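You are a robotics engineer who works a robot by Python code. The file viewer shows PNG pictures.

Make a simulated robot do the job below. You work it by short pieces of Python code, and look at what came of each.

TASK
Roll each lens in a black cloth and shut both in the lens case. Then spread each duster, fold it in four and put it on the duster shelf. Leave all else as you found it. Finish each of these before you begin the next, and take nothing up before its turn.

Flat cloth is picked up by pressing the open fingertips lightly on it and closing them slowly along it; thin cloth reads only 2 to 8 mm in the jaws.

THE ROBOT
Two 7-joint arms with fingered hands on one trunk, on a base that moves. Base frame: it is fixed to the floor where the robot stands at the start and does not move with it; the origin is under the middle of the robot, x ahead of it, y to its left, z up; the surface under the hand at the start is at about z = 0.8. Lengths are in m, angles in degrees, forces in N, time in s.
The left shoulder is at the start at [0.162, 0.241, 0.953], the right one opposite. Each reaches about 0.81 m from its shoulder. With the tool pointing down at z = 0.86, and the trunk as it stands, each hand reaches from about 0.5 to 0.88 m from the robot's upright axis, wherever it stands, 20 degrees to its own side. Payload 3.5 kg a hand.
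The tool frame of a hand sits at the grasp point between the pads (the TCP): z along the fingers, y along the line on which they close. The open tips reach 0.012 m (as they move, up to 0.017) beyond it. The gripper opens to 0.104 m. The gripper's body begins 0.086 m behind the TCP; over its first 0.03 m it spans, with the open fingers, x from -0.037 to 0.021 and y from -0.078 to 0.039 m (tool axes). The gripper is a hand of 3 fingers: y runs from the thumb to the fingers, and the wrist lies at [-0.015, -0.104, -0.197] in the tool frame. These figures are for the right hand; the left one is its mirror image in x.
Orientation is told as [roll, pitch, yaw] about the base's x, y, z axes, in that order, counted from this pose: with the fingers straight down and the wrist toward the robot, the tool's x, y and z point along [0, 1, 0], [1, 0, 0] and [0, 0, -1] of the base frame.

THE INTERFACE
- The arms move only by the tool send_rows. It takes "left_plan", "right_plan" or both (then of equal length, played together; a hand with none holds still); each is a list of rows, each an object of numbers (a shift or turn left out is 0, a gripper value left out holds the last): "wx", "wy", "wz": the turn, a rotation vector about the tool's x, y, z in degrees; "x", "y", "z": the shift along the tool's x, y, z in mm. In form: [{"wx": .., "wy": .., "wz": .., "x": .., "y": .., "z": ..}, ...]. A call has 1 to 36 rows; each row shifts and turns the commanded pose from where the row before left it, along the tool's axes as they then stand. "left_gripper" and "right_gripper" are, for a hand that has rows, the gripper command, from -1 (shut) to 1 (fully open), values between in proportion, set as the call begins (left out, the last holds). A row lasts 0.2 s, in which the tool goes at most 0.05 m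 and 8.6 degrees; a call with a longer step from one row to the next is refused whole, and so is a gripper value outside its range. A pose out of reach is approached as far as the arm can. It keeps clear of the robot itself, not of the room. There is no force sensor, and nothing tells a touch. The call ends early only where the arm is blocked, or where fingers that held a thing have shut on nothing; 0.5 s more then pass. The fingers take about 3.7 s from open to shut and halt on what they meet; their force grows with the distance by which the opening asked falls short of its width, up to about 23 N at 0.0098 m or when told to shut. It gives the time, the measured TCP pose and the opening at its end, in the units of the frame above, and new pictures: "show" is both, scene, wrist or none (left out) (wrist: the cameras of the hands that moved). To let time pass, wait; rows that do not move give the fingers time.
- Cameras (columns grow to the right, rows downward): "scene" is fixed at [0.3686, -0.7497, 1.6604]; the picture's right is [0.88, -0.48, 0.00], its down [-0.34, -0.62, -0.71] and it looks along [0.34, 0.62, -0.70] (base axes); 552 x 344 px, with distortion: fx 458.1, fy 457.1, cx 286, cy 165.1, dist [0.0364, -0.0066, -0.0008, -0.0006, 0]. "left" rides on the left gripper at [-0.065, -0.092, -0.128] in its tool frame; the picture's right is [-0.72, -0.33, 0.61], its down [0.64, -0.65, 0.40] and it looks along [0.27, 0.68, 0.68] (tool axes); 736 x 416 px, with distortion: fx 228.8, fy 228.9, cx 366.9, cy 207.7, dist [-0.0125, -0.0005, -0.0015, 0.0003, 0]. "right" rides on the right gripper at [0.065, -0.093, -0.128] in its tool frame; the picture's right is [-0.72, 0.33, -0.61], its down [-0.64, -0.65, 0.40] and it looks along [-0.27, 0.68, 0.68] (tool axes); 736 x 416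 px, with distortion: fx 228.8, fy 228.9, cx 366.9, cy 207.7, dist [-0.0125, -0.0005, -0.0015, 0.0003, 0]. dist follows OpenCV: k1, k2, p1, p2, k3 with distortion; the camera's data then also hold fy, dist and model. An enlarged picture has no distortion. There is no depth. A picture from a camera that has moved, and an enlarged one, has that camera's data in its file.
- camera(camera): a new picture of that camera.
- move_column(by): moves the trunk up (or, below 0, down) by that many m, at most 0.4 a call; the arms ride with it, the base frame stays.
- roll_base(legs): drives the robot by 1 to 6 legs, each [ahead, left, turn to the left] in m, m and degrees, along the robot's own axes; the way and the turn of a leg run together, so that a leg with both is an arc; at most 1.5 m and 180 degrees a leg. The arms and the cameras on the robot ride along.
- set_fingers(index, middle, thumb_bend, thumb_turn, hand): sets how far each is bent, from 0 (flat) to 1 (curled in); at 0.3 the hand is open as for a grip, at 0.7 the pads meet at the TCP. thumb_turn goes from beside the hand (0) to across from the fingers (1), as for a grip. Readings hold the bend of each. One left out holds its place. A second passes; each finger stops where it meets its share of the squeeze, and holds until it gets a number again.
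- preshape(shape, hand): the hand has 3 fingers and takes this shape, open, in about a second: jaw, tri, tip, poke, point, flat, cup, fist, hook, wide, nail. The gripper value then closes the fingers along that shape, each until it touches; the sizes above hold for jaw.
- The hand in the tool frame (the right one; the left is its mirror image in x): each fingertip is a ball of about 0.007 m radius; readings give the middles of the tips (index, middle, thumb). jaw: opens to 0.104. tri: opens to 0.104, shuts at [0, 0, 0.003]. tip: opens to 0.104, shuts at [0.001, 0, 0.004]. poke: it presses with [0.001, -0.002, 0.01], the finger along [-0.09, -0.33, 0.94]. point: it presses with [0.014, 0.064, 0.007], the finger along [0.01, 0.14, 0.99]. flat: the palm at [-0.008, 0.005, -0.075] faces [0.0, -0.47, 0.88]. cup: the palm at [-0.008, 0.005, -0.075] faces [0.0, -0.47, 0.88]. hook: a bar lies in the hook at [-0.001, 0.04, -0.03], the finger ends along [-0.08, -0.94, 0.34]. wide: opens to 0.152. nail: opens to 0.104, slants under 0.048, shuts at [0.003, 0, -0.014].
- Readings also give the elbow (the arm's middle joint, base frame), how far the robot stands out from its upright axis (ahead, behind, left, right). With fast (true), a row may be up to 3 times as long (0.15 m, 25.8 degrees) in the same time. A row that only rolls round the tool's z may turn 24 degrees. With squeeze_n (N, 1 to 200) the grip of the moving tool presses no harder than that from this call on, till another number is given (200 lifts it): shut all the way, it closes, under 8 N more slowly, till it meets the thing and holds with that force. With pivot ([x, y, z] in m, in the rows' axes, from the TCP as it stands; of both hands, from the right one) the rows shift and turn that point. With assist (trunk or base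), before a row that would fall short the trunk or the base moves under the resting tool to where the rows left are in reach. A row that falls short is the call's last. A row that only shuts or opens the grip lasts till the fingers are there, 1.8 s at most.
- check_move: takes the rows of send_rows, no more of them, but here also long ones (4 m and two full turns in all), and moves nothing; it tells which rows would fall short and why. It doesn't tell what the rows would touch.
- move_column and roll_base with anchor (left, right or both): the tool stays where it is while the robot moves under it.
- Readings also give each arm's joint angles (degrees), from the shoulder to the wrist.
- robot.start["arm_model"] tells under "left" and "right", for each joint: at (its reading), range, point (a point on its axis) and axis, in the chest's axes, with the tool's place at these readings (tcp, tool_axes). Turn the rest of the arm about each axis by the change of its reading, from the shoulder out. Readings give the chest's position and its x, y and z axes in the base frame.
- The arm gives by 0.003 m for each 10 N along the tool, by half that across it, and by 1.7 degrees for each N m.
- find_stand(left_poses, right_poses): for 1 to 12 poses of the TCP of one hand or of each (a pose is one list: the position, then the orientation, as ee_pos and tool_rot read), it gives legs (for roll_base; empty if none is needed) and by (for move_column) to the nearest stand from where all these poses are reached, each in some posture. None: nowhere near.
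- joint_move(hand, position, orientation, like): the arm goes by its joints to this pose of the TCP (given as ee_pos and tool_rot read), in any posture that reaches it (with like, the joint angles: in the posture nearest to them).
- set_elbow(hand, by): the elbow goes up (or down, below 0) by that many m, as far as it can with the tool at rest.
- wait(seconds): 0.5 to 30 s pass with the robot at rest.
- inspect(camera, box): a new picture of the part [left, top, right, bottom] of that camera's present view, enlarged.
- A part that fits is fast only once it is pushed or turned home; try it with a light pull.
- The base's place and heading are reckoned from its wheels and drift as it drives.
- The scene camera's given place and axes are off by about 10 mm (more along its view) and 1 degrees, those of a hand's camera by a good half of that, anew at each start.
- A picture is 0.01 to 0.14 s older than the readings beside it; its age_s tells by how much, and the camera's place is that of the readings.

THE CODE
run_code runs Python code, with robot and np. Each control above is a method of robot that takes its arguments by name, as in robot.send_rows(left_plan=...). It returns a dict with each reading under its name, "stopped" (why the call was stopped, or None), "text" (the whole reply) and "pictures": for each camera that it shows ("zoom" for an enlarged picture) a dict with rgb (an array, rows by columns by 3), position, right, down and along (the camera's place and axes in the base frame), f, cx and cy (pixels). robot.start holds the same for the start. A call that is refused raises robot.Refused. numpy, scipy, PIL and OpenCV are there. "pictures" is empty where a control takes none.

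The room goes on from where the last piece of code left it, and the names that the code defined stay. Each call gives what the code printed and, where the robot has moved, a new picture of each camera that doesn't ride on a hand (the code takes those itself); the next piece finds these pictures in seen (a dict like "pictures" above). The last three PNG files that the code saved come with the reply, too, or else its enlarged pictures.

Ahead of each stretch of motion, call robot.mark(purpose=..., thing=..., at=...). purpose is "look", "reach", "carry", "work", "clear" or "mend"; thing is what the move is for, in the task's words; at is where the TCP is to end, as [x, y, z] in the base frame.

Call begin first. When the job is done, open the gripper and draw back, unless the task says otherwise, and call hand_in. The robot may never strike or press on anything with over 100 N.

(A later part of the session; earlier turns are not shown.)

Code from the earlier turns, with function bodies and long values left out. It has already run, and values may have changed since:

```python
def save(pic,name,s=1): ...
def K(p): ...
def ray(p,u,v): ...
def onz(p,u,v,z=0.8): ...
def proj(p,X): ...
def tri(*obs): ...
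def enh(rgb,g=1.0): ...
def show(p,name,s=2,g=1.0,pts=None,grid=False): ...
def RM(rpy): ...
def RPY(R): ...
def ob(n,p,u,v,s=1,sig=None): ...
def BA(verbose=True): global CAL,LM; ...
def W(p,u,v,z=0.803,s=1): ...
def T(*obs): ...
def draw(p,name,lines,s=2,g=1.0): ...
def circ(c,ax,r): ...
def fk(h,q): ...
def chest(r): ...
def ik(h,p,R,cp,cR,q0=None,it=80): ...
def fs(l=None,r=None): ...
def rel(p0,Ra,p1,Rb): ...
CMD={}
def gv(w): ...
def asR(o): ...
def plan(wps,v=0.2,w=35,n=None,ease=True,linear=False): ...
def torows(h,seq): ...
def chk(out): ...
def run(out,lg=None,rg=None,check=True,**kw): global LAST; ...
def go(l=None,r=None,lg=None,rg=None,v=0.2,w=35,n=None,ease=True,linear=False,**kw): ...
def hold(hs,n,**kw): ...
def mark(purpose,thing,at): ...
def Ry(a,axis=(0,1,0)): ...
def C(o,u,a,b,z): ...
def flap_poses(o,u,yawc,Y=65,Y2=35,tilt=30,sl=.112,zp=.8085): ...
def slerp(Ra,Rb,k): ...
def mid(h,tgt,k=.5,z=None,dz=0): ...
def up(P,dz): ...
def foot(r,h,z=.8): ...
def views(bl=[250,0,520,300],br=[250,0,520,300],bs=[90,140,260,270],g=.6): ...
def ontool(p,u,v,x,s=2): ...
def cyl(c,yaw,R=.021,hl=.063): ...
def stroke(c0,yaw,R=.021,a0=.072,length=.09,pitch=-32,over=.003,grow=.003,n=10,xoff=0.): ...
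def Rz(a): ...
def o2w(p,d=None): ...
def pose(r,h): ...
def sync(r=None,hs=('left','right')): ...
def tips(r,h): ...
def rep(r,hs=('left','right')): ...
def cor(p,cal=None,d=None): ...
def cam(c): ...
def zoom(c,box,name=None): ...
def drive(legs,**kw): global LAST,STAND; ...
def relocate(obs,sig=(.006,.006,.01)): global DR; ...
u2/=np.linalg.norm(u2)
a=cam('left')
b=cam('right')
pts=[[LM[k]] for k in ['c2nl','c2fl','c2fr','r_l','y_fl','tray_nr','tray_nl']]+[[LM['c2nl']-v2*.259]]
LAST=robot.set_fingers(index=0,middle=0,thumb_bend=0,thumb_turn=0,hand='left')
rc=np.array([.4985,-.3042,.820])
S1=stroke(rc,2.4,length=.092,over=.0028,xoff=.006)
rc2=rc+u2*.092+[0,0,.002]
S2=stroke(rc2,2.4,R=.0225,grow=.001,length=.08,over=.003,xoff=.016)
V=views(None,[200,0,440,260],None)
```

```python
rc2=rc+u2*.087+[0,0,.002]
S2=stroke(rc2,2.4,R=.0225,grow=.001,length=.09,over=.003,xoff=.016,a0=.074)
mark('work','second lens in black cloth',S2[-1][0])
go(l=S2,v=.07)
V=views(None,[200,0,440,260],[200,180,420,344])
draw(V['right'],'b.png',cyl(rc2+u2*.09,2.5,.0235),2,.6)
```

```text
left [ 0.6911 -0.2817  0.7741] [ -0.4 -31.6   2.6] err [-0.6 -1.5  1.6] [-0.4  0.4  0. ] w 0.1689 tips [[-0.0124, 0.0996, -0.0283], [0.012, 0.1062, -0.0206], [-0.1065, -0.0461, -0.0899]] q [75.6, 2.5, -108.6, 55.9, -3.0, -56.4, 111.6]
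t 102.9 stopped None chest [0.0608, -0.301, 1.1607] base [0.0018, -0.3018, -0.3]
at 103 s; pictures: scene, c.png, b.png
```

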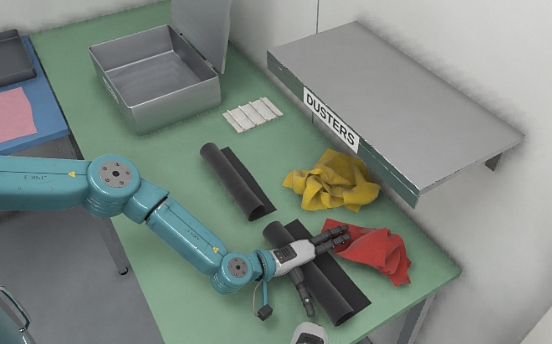

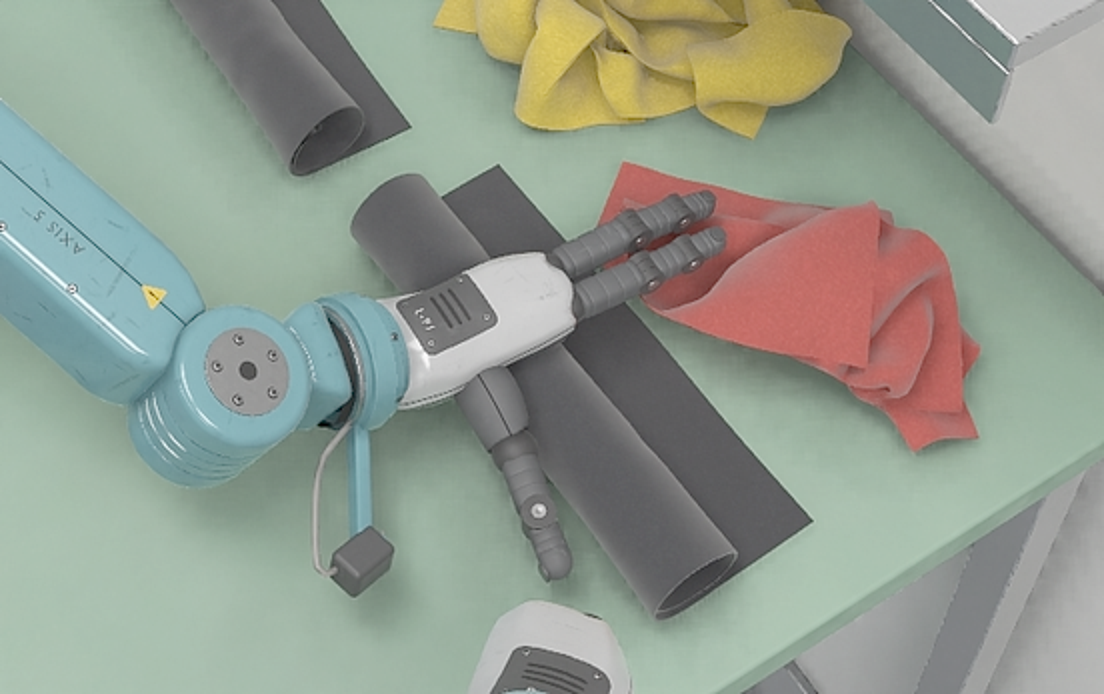

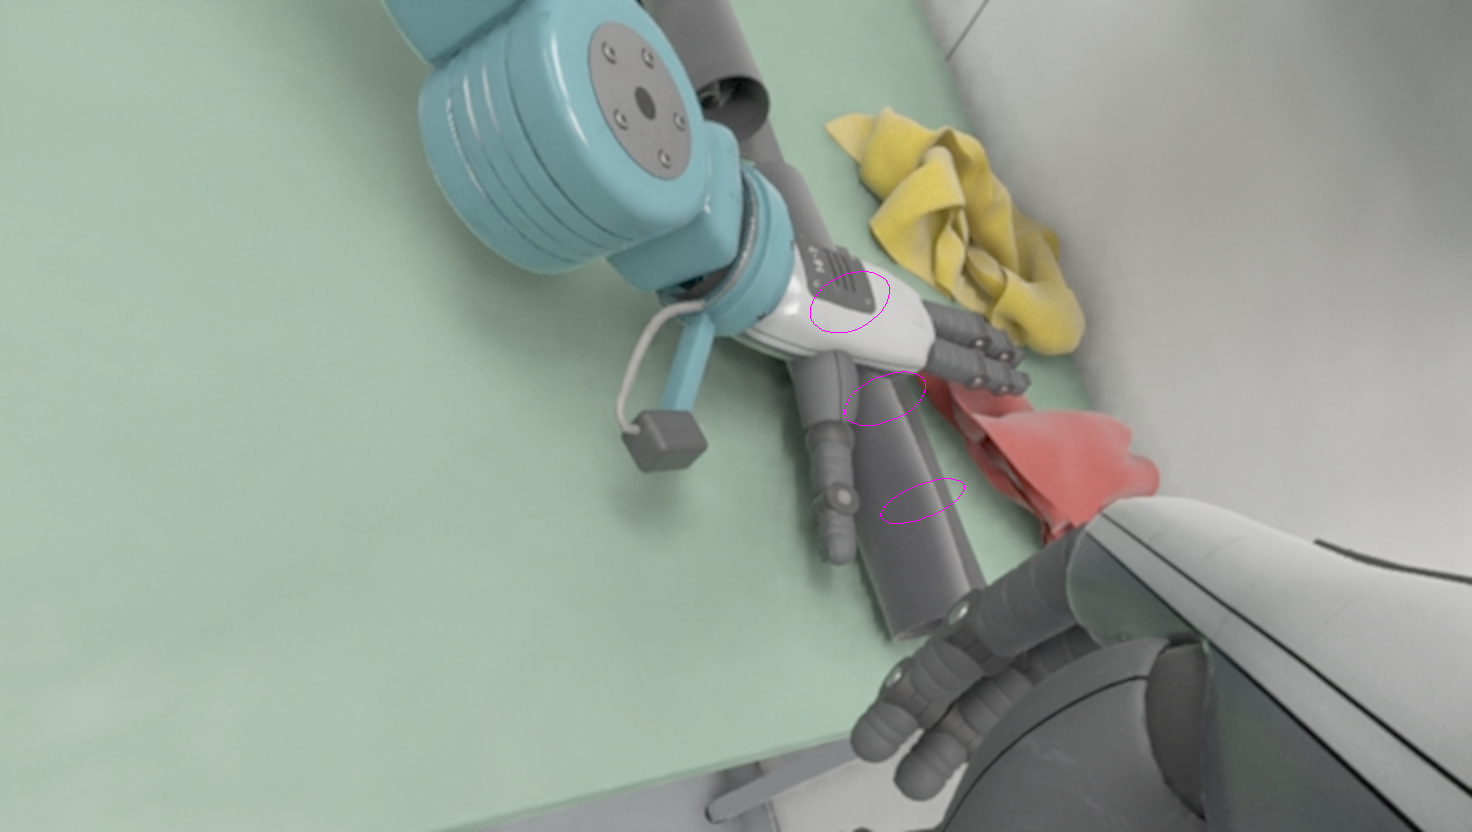

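```python
mark('clear','second lens in black cloth',[.62,-.298,.885])
go(l=[up(CMD['left'],.03),([.665,-.29,.85],[0,-28,2.4]),([.625,-.298,.89],[0,-22,2.4])],v=.14)
LAST=robot.preshape(shape='jaw',hand='left');print(LAST['left_bend'],LAST['left_gripper_width'])
V=views([300,60,620,380],[200,0,440,300],[200,180,420,344])
rc3=np.array([.652,-.298,.823])
for c,n in [('left','a'),('right','b'),('scene','c')]: draw(V[c],n+'.png',cyl(rc3,2.5,.0235),2,.6)
```

```text
left [ 0.6242 -0.299   0.8896] [  0.2 -22.    2.2] err [-0.8 -1.  -0.4] [ 0.2  0.  -0.1] w 0.1689 tips [[-0.0124, 0.0996, -0.0283], [0.012, 0.1062, -0.0206], [-0.1065, -0.0461, -0.0899]] q [90.9, 11.8, -102.3, 89.7, 20.3, -76.4, 98.2]
t 105.0 stopped None chest [0.0615, -0.3009, 1.1601] base [0.0018, -0.3018, -0.3]
[0.31, 0.28, 0.28, 0.93] 0.1029
at 106 s; pictures: scene, a.png, b.png, c.png
```

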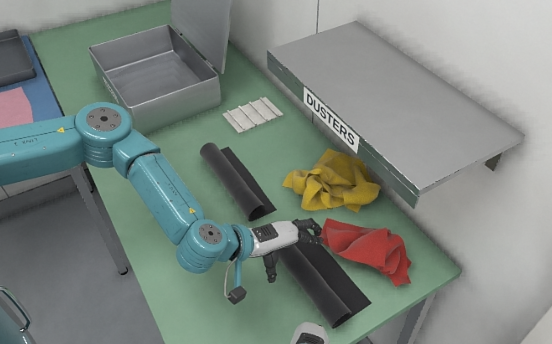

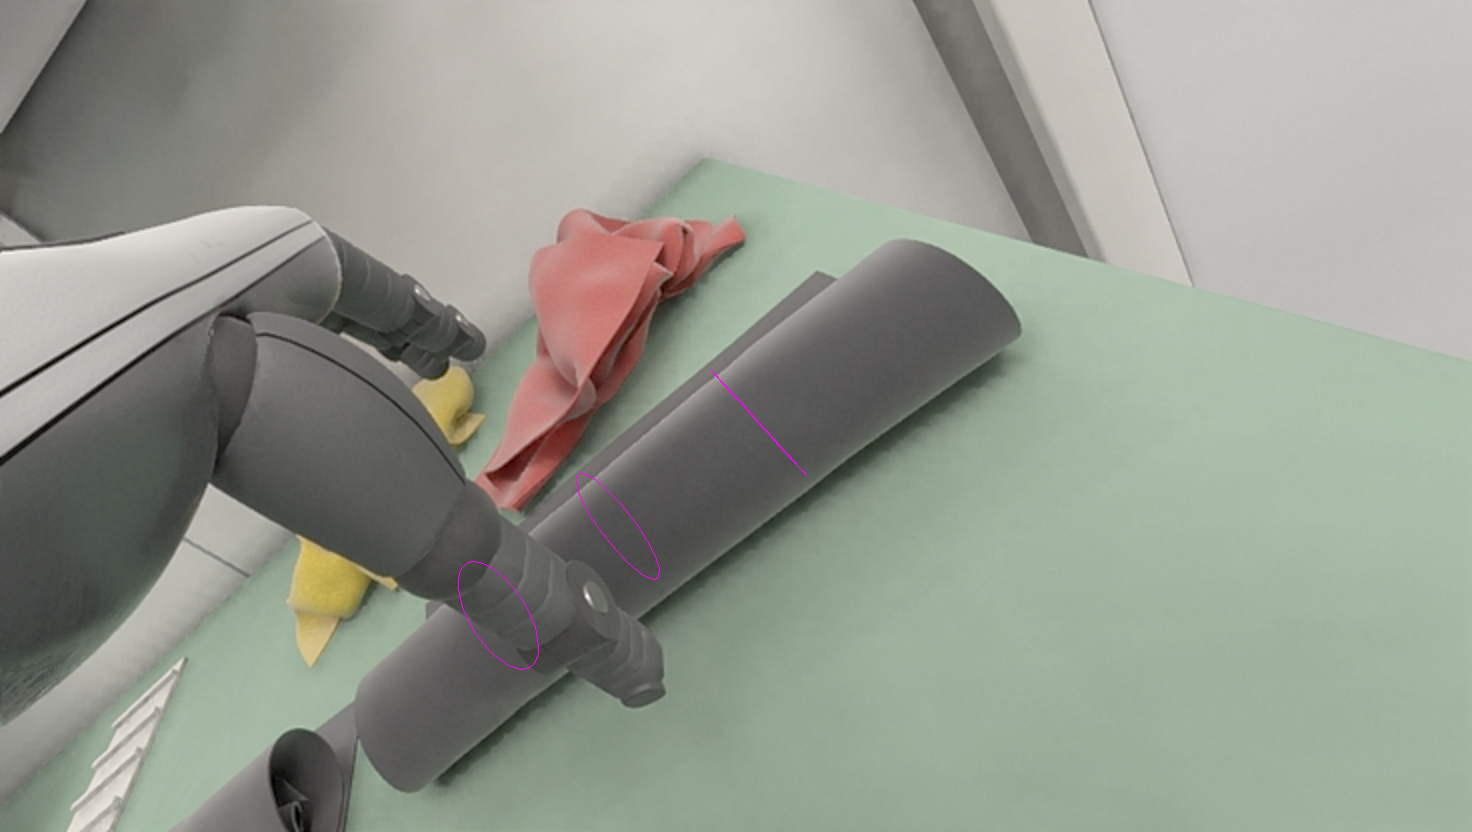

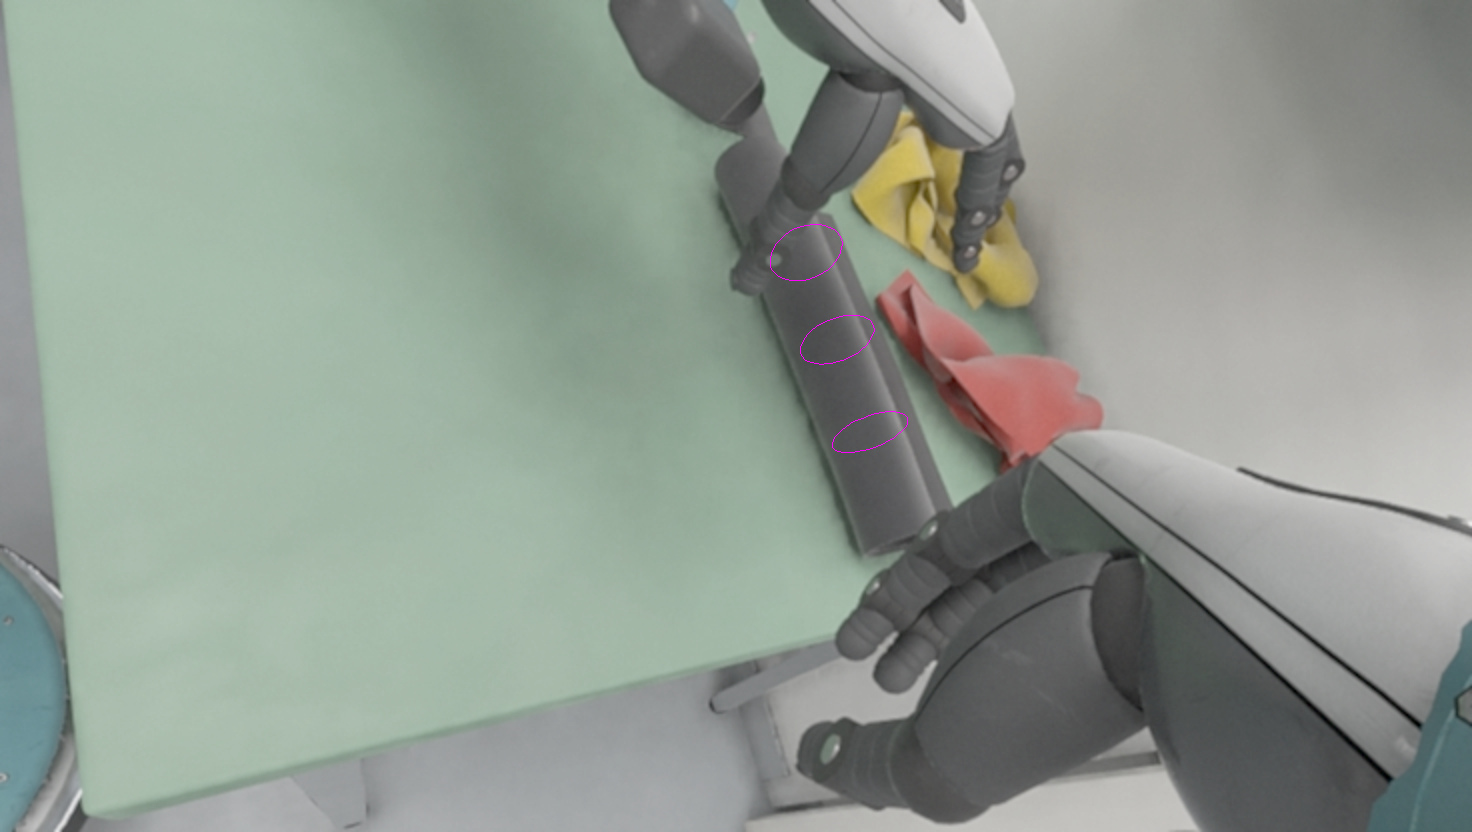

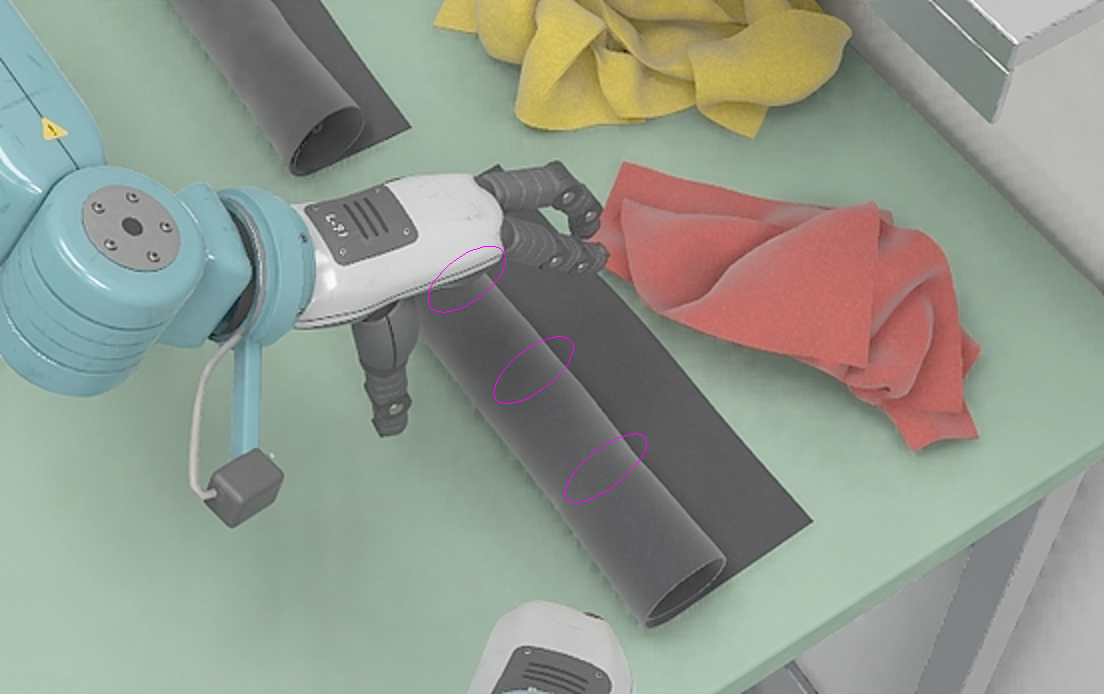

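```python
print(W(V['scene'],812,521,.8005,2),W(V['scene'],411,127,.8005,2))
def tipstroke(c,yaw,R=.0228,psi0=-25,psi1=45,pitch=-22,over=.002,n=10,tip=(.001,.0325,.0042)):
    u=np.array([np.cos(np.radians(yaw)),np.sin(np.radians(yaw)),0]);Rh=RM([0,pitch,yaw]);out=[]
    for ps in np.linspace(psi0,psi1,n+1):
        cc=np.array(c,float)+u*(R+.007)*np.radians(ps-psi0);a=np.radians(ps)
        t=cc+(R+.007-over)*(u*np.sin(a)+np.array([0,0,1])*np.cos(a));out.append((t-Rh@np.array(tip),Rh))
    return out,cc,t
rc3=np.array([.646,-.299,.822])
TS,cend,tend=tipstroke(rc3,2.4)
for p,R in TS[::5]: print(p,p+R@np.array([0,-.0335,.003]))
print(cend,tend)
mark('reach','second lens in black cloth',TS[0][0])
go(l=[up(TS[0],.028)],lg=gv(.05),n=8)
go(l=[TS[0]],v=.06)
V=views(None,[280,0,480,220],None)
```

```text
[ 0.7336 -0.4224  0.8005] [ 0.6791 -0.116   0.8005]
[ 0.6026 -0.3018  0.8389] [ 0.5727 -0.3031  0.8236]
[ 0.6374 -0.3004  0.8411] [ 0.6075 -0.3016  0.8258]
[ 0.6704 -0.299   0.8334] [ 0.6405 -0.3002  0.818 ]
[ 0.6824 -0.2975  0.822 ] [ 0.702  -0.2967  0.8417]
left [ 0.6023 -0.3022  0.8666] [  0.2 -22.    2.2] err [-0.3 -0.4 -0.3] [ 0.2  0.  -0.1] w 0.0493 tips [[-0.0056, 0.0316, 0.0042], [0.0118, 0.0324, 0.0036], [0.0001, -0.0322, 0.004]] q [87.9, 11.6, -103.6, 92.5, 16.8, -79.3, 101.1]
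t 107.7 stopped None chest [0.0615, -0.3009, 1.1601] base [0.0018, -0.3018, -0.3]
left [ 0.6021 -0.3029  0.8417] [  0.1 -22.4   2.3] err [-0.5 -1.1  2.8] [ 0.1 -0.4 -0. ] w 0.0499 tips [[-0.0056, 0.0316, 0.0042], [0.0118, 0.0324, 0.0036], [0.0002, -0.0328, 0.0022]] q [85.6, 10.4, -105.8, 89.5, 14.2, -77.4, 103.4]
t 108.9 stopped None chest [0.0608, -0.3008, 1.1605] base [0.0018, -0.3018, -0.3]
at 109 s; pictures: scene, b.png
```

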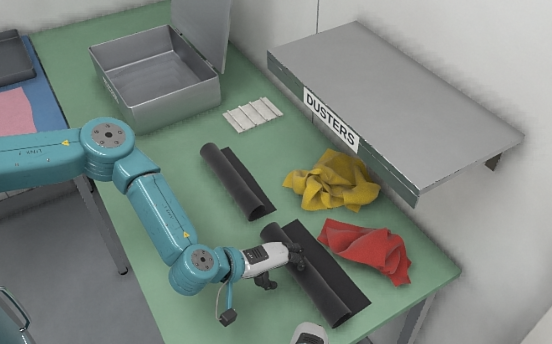

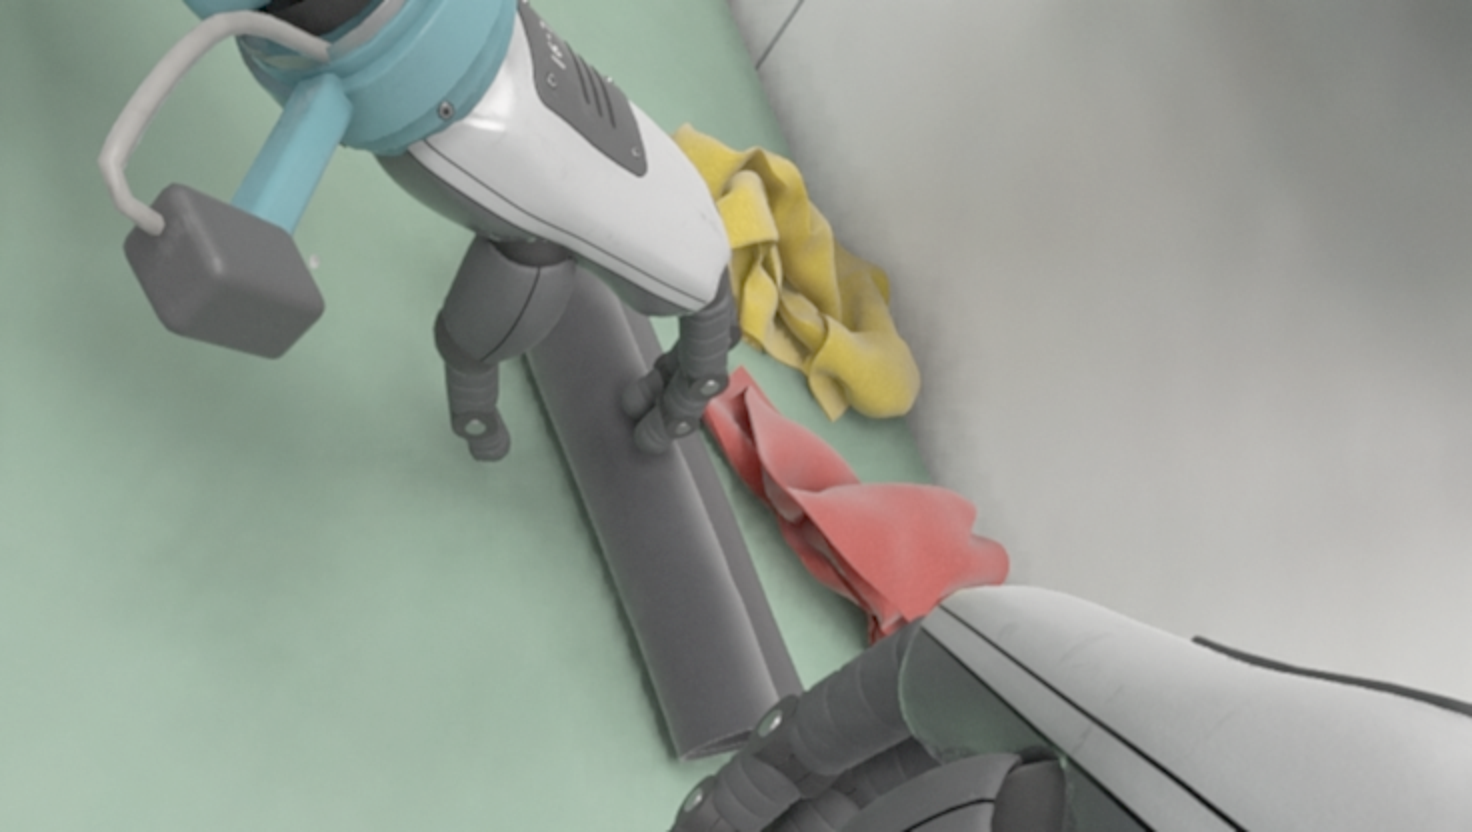

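```python
mark('work','second lens in black cloth',TS[-1][0])
go(l=[up(s,.0008) for s in TS[1:]],v=.045)
V=views([300,60,620,380],[280,0,480,220],[200,180,420,344])
for c,n in [('left','a'),('right','b'),('scene','c')]: draw(V[c],n+'.png',cyl(cend,2.5,.0228),2,.6)
```

```text
left [ 0.669  -0.2998  0.834 ] [  0.2 -21.9   2.2] err [-1.4 -0.8 -0.2] [ 0.2  0.1 -0.1] w 0.0496 tips [[-0.0056, 0.0316, 0.0042], [0.0118, 0.0324, 0.0036], [0.0002, -0.0328, 0.0022]] q [85.1, 6.0, -104.3, 70.3, 16.9, -63.5, 97.5]
t 111.2 stopped None chest [0.0611, -0.301, 1.161] base [0.0018, -0.3018, -0.3]
at 111 s; pictures: scene, a.png, b.png, c.png
```

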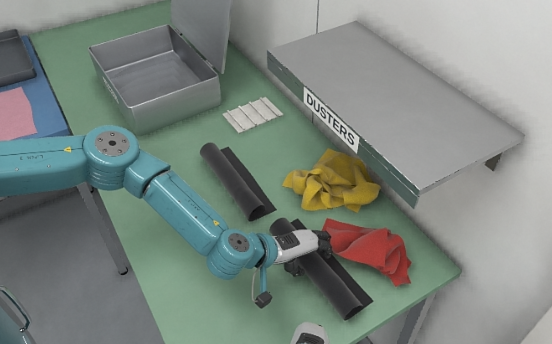

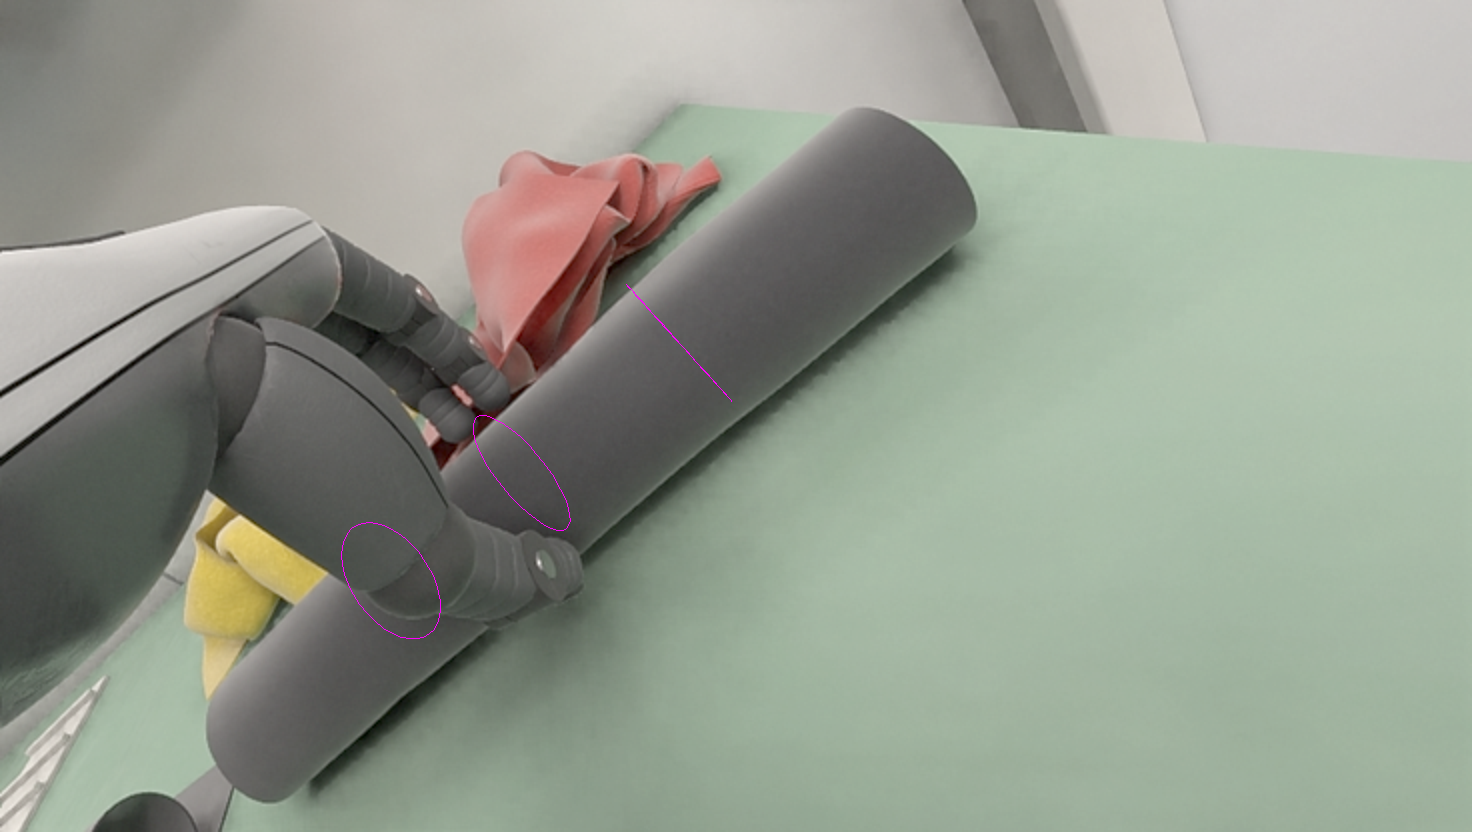

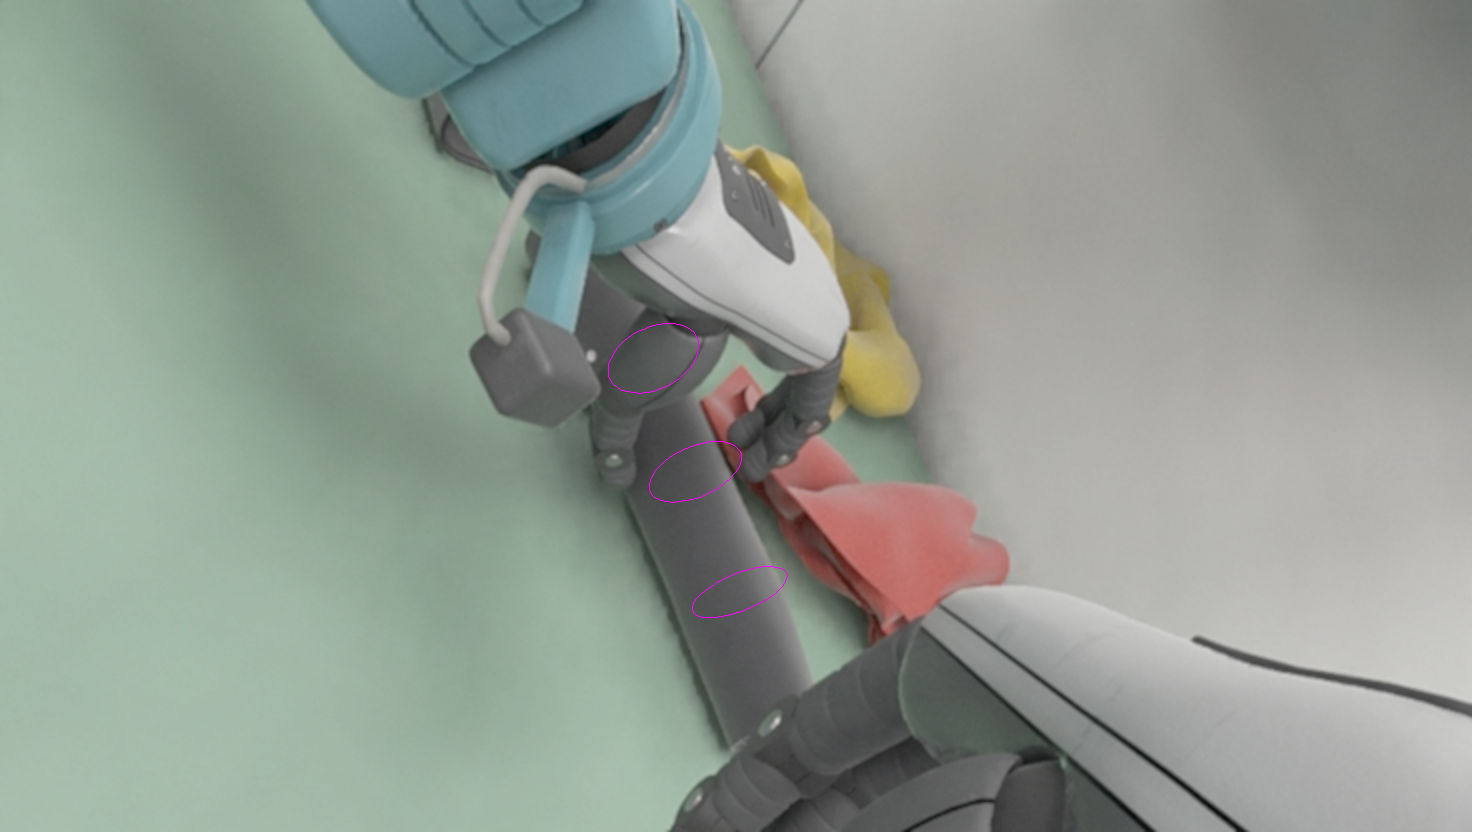

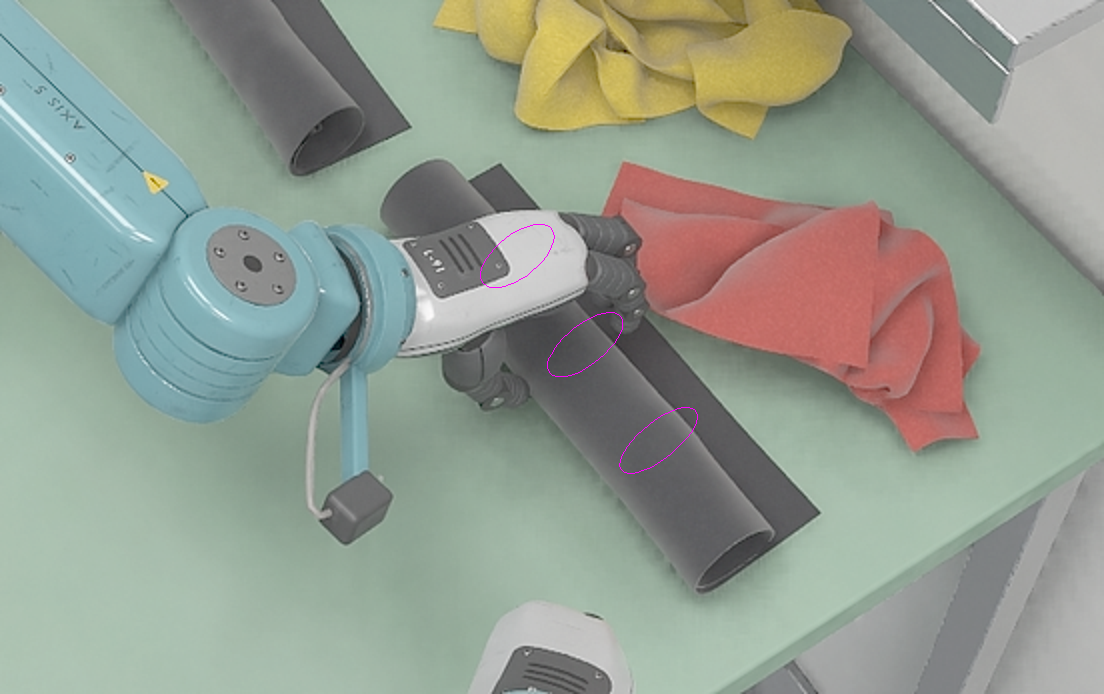

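```python
g=np.array([.6725,-.2985,.8272])
mark('reach','second lens in black cloth',g)
go(l=[(g,[0,-24,5.5])],v=.04,w=15)
hold(['left'],1,lg=-1,squeeze_n=16)
V=views([300,60,620,380],[280,0,480,220],None)
```

```text
left [ 0.6715 -0.2994  0.8269] [ -0.1 -23.9   5.5] err [-1.  -0.9 -0.3] [-0.1  0.1 -0. ] w 0.0499 tips [[-0.0056, 0.0316, 0.0042], [0.0118, 0.0324, 0.0036], [0.0002, -0.0328, 0.0022]] q [83.3, 3.9, -104.5, 67.6, 13.9, -65.8, 100.7]
t 112.4 stopped None chest [0.0611, -0.3009, 1.161] base [0.0018, -0.3018, -0.3]
left [ 0.6718 -0.2993  0.8277] [ -0.1 -23.9   5.5] err [-0.7 -0.8  0.5] [-0.1  0.1 -0. ] w 0.0372 tips [[-0.0068, 0.0254, 0.0054], [0.0111, 0.0241, 0.0045], [0.0003, -0.0326, 0.0024]] q [83.3, 4.0, -104.4, 67.6, 13.9, -65.8, 100.7]
t 113.7 stopped None chest [0.061, -0.3009, 1.161] base [0.0018, -0.3018, -0.3]
at 114 s; pictures: scene, a.png, b.png
```

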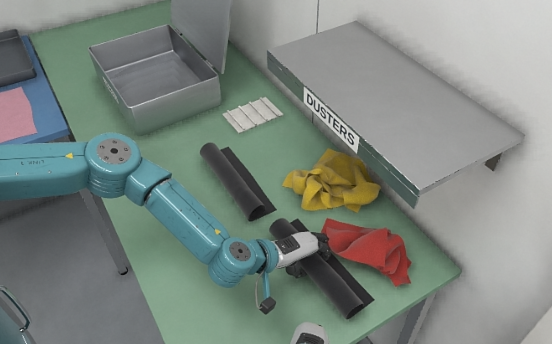

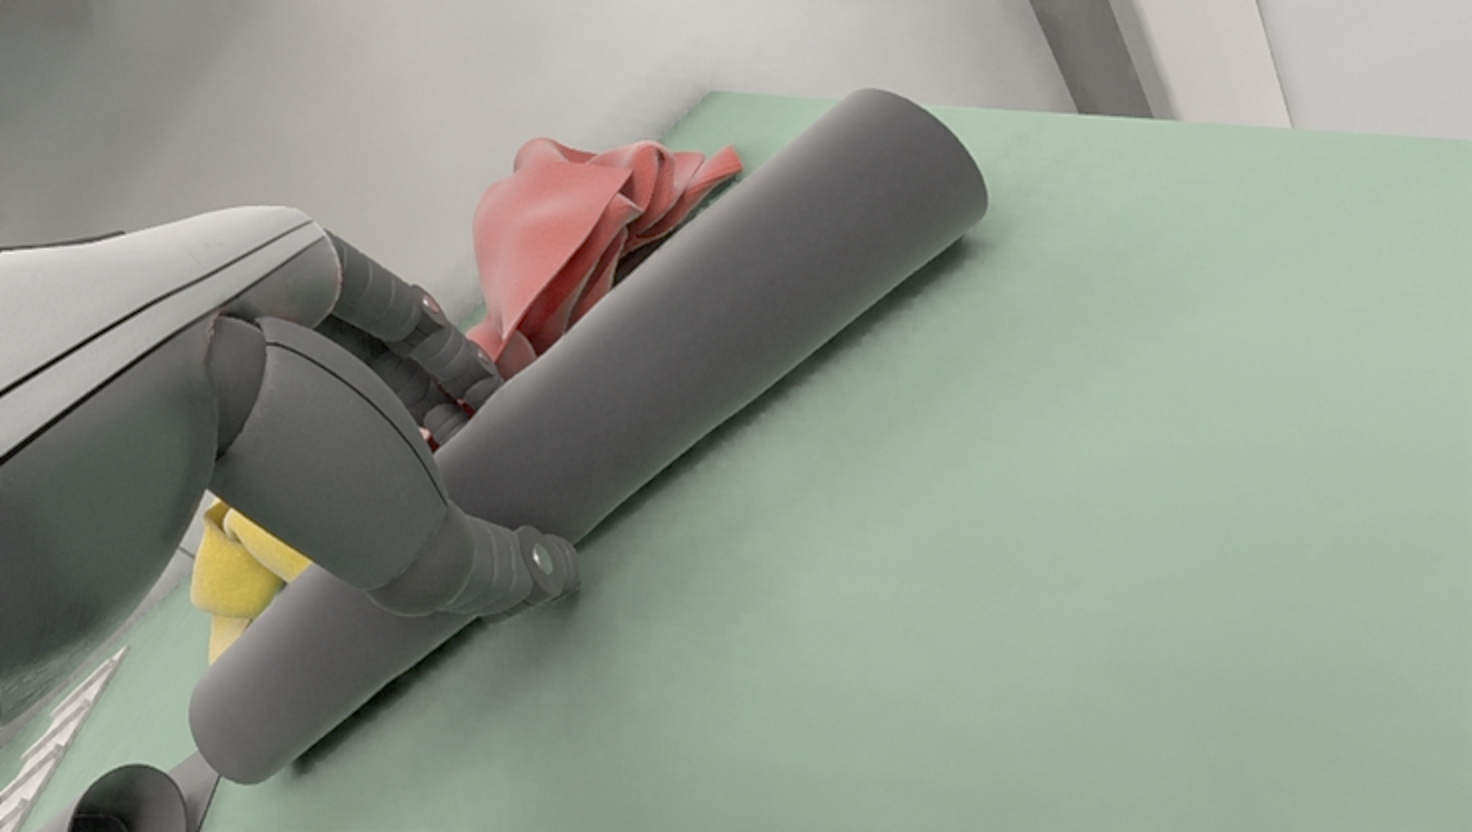

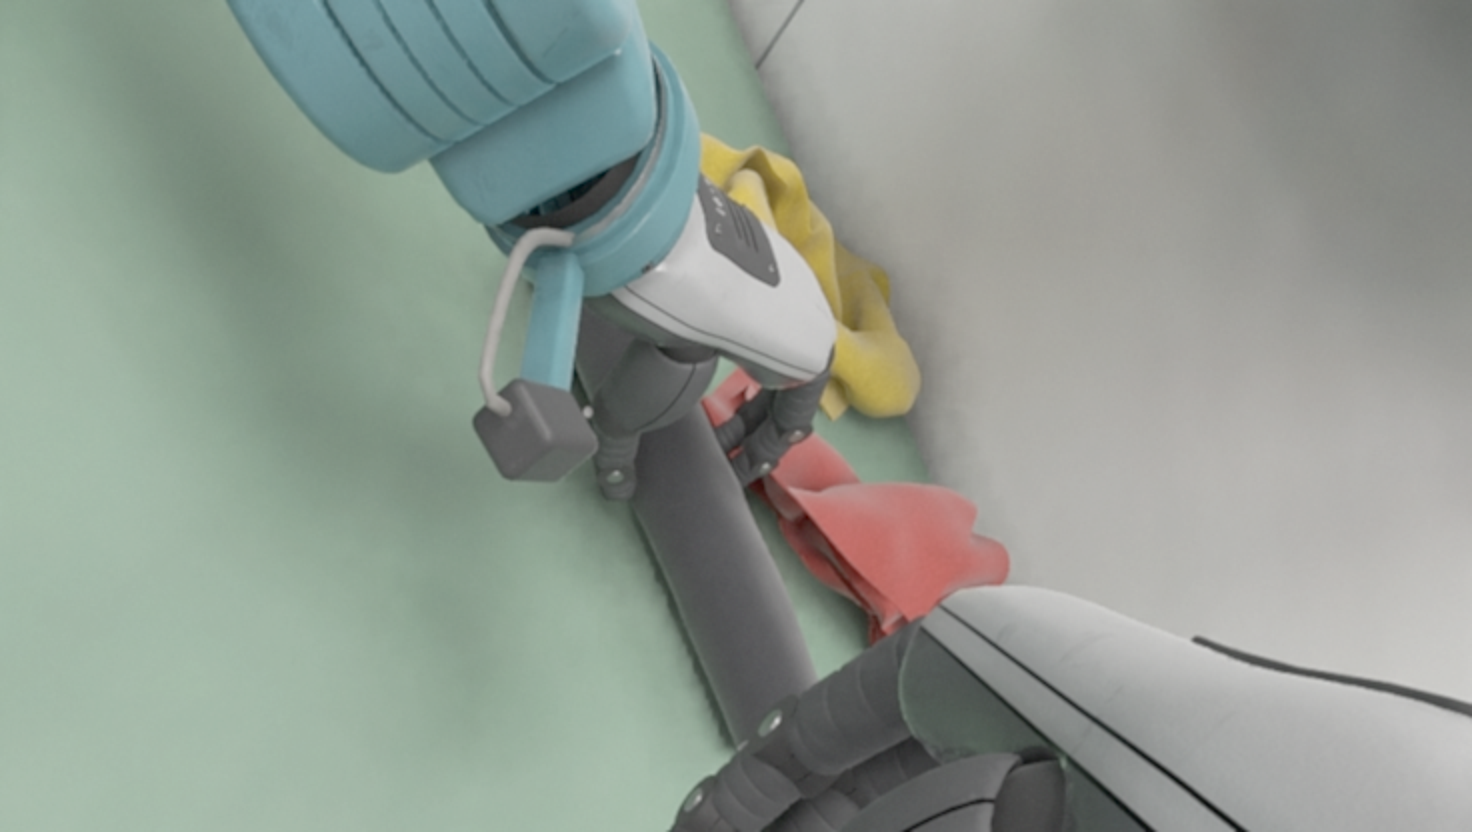

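```python
mark('carry','second lens in black cloth',[.53,.47,.83])
go(l=[(g+[-.004,0,.014],[0,-20,5.5]),(g+[-.03,0,.05],[0,-8,5.5])],v=.07,w=20)
V=views([300,60,620,380],[240,0,480,220],[200,180,420,344])
```

```text
left [ 0.6422 -0.2991  0.8768] [-0.1 -7.9  5.5] err [-0.3 -0.6 -0.4] [-0.1  0.1  0. ] w 0.0366 tips [[-0.0068, 0.0254, 0.0054], [0.0111, 0.0241, 0.0045], [0.0003, -0.0326, 0.0024]] q [91.4, 7.5, -97.1, 74.2, 38.7, -71.0, 85.4]
t 115.5 stopped None chest [0.0617, -0.3008, 1.16] base [0.0018, -0.3018, -0.3]
at 116 s; pictures: scene, a.png, b.png, c.png
```

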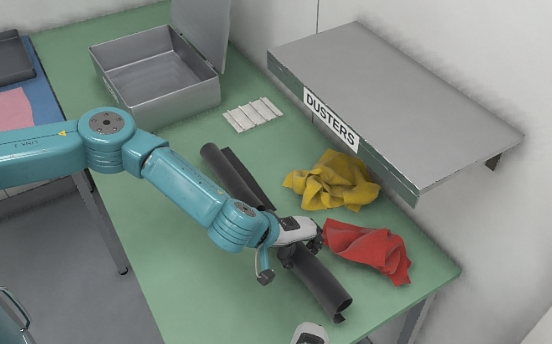

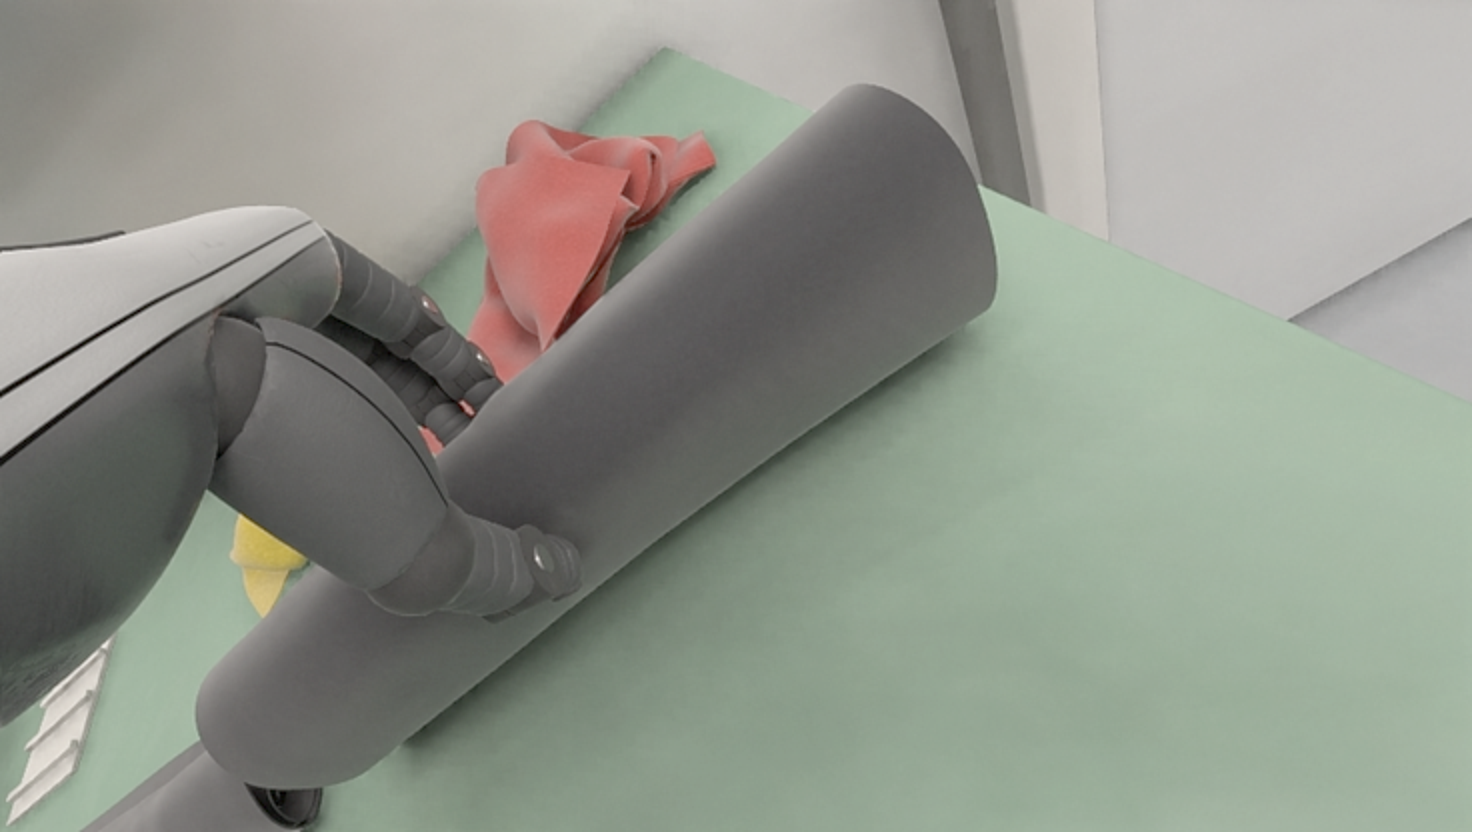

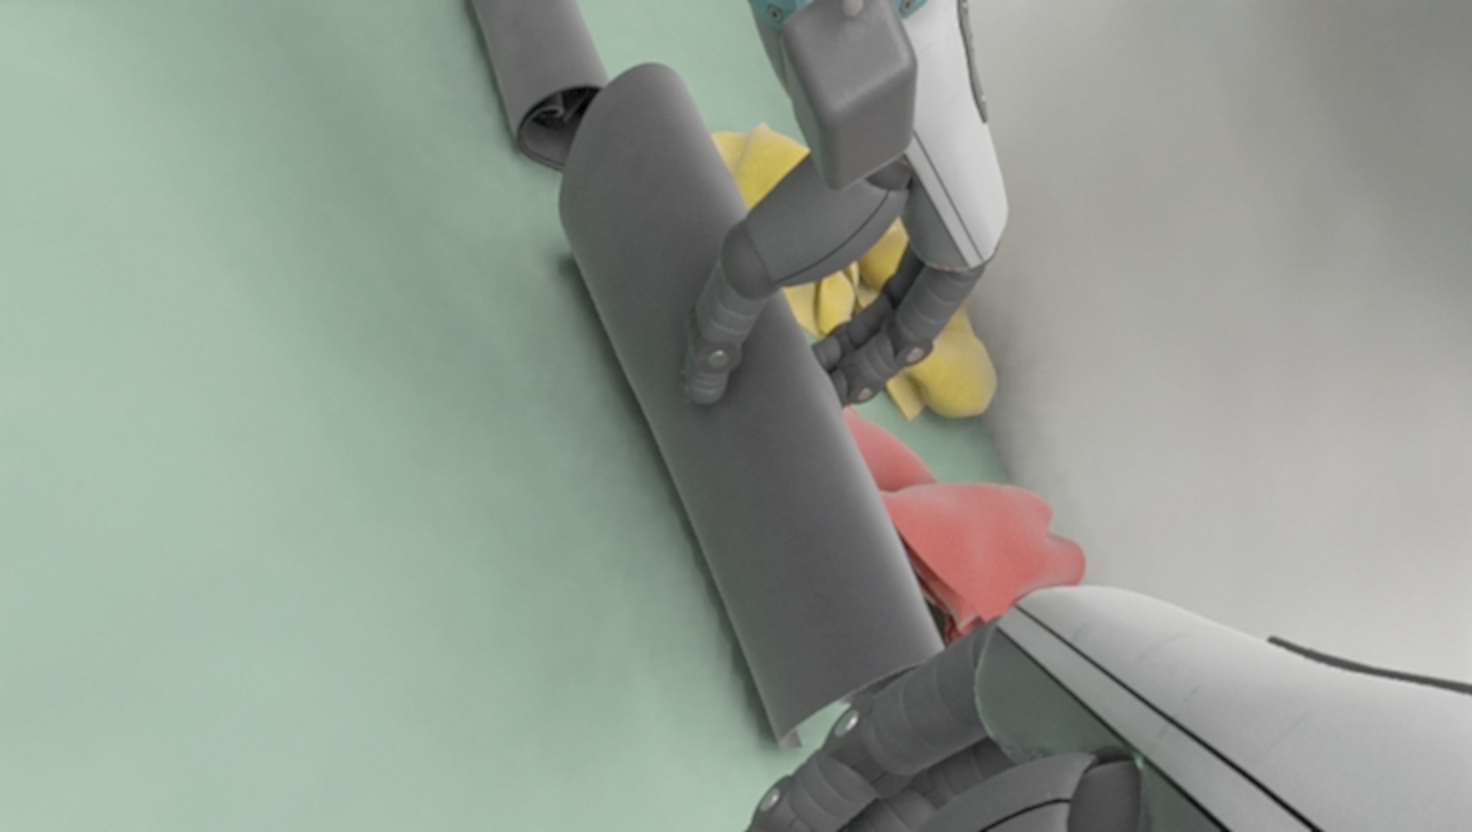

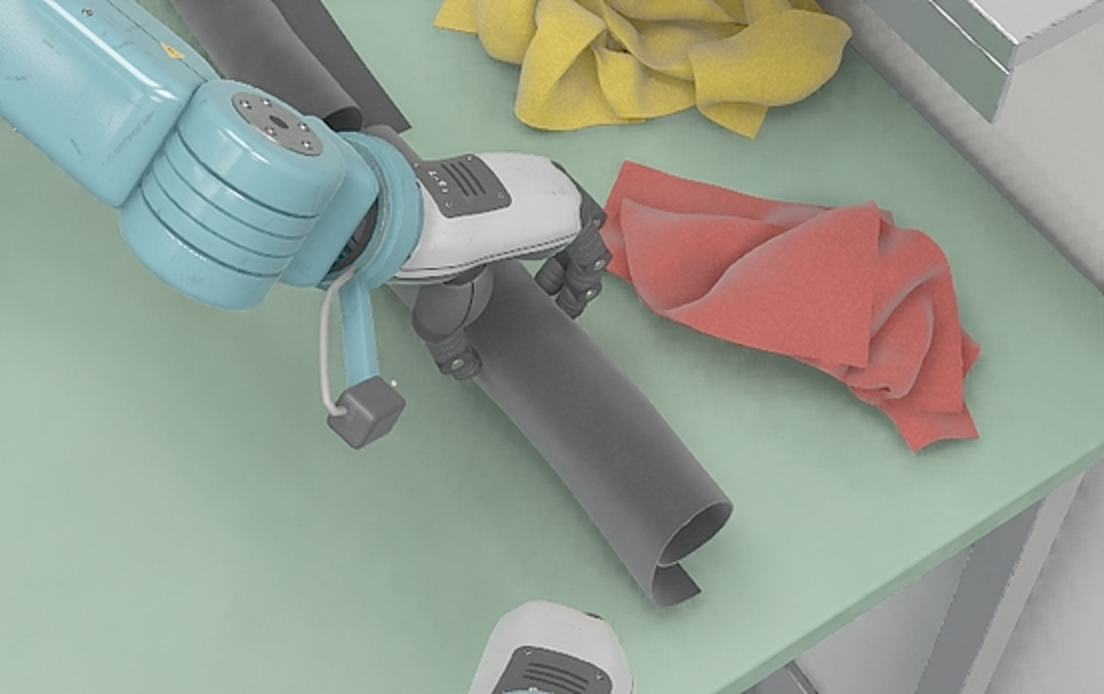

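```python
go(l=[([.59,-.24,.96],[0,2,5]),([.52,.08,1.03],[0,8,4.7])],r=[([.51,-.54,.93],[0,5,41]),([.48,-.61,.96],[0,5,38])],v=.2,w=25)
drive([[.06,.38,0]])
a=cam('left');b=cam('right')
pts=[[LM[k]] for k in ['r_l','y_fl','tray_nr','tray_nl','case_nr_top']]
draw(a,'a.png',pts,2,.7);draw(b,'b.png',pts,2,.7);show(zoom('scene',[70,0,250,140],'case2'),'c.png',2,.7)
```

```text
NOT RUN ['right hand would fall short: row 9, 11 (row 9: joint 7 at its end (1 is at the shoulder); short by 0.009 m and 0.0 degrees; another posture of the arm reaches the last pose; with assist the robot looks for a place from which the rows are in reach)']
Traceback (most recent call last):
  File "code57", line 2, in <module>
    go(l=[([.59,-.24,.96],[0,2,5]),([.52,.08,1.03],[0,8,4.7])],r=[([.51,-.54,.93],[0,5,41]),([.48,-.61,.96],[0,5,38])],v=.2,w=25)
    ~~^^^^^^^^^^^^^^^^^^^^^^^^^^^^^^^^^^^^^^^^^^^^^^^^^^^^^^^^^^^^^^^^^^^^^^^^^^^^^^^^^^^^^^^^^^^^^^^^^^^^^^^^^^^^^^^^^^^^^^^^^^^
  File "code11", line 66, in go
    return run(plan(wps,v,w,n,ease,linear),lg,rg,**kw)
  File "code11", line 53, in run
    print('NOT RUN',c);raise RuntimeError('reach')
                       ^^^^^^^^^^^^^^^^^^^^^^^^^^^
RuntimeError: reach
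at 119 s; pictures: scene
```

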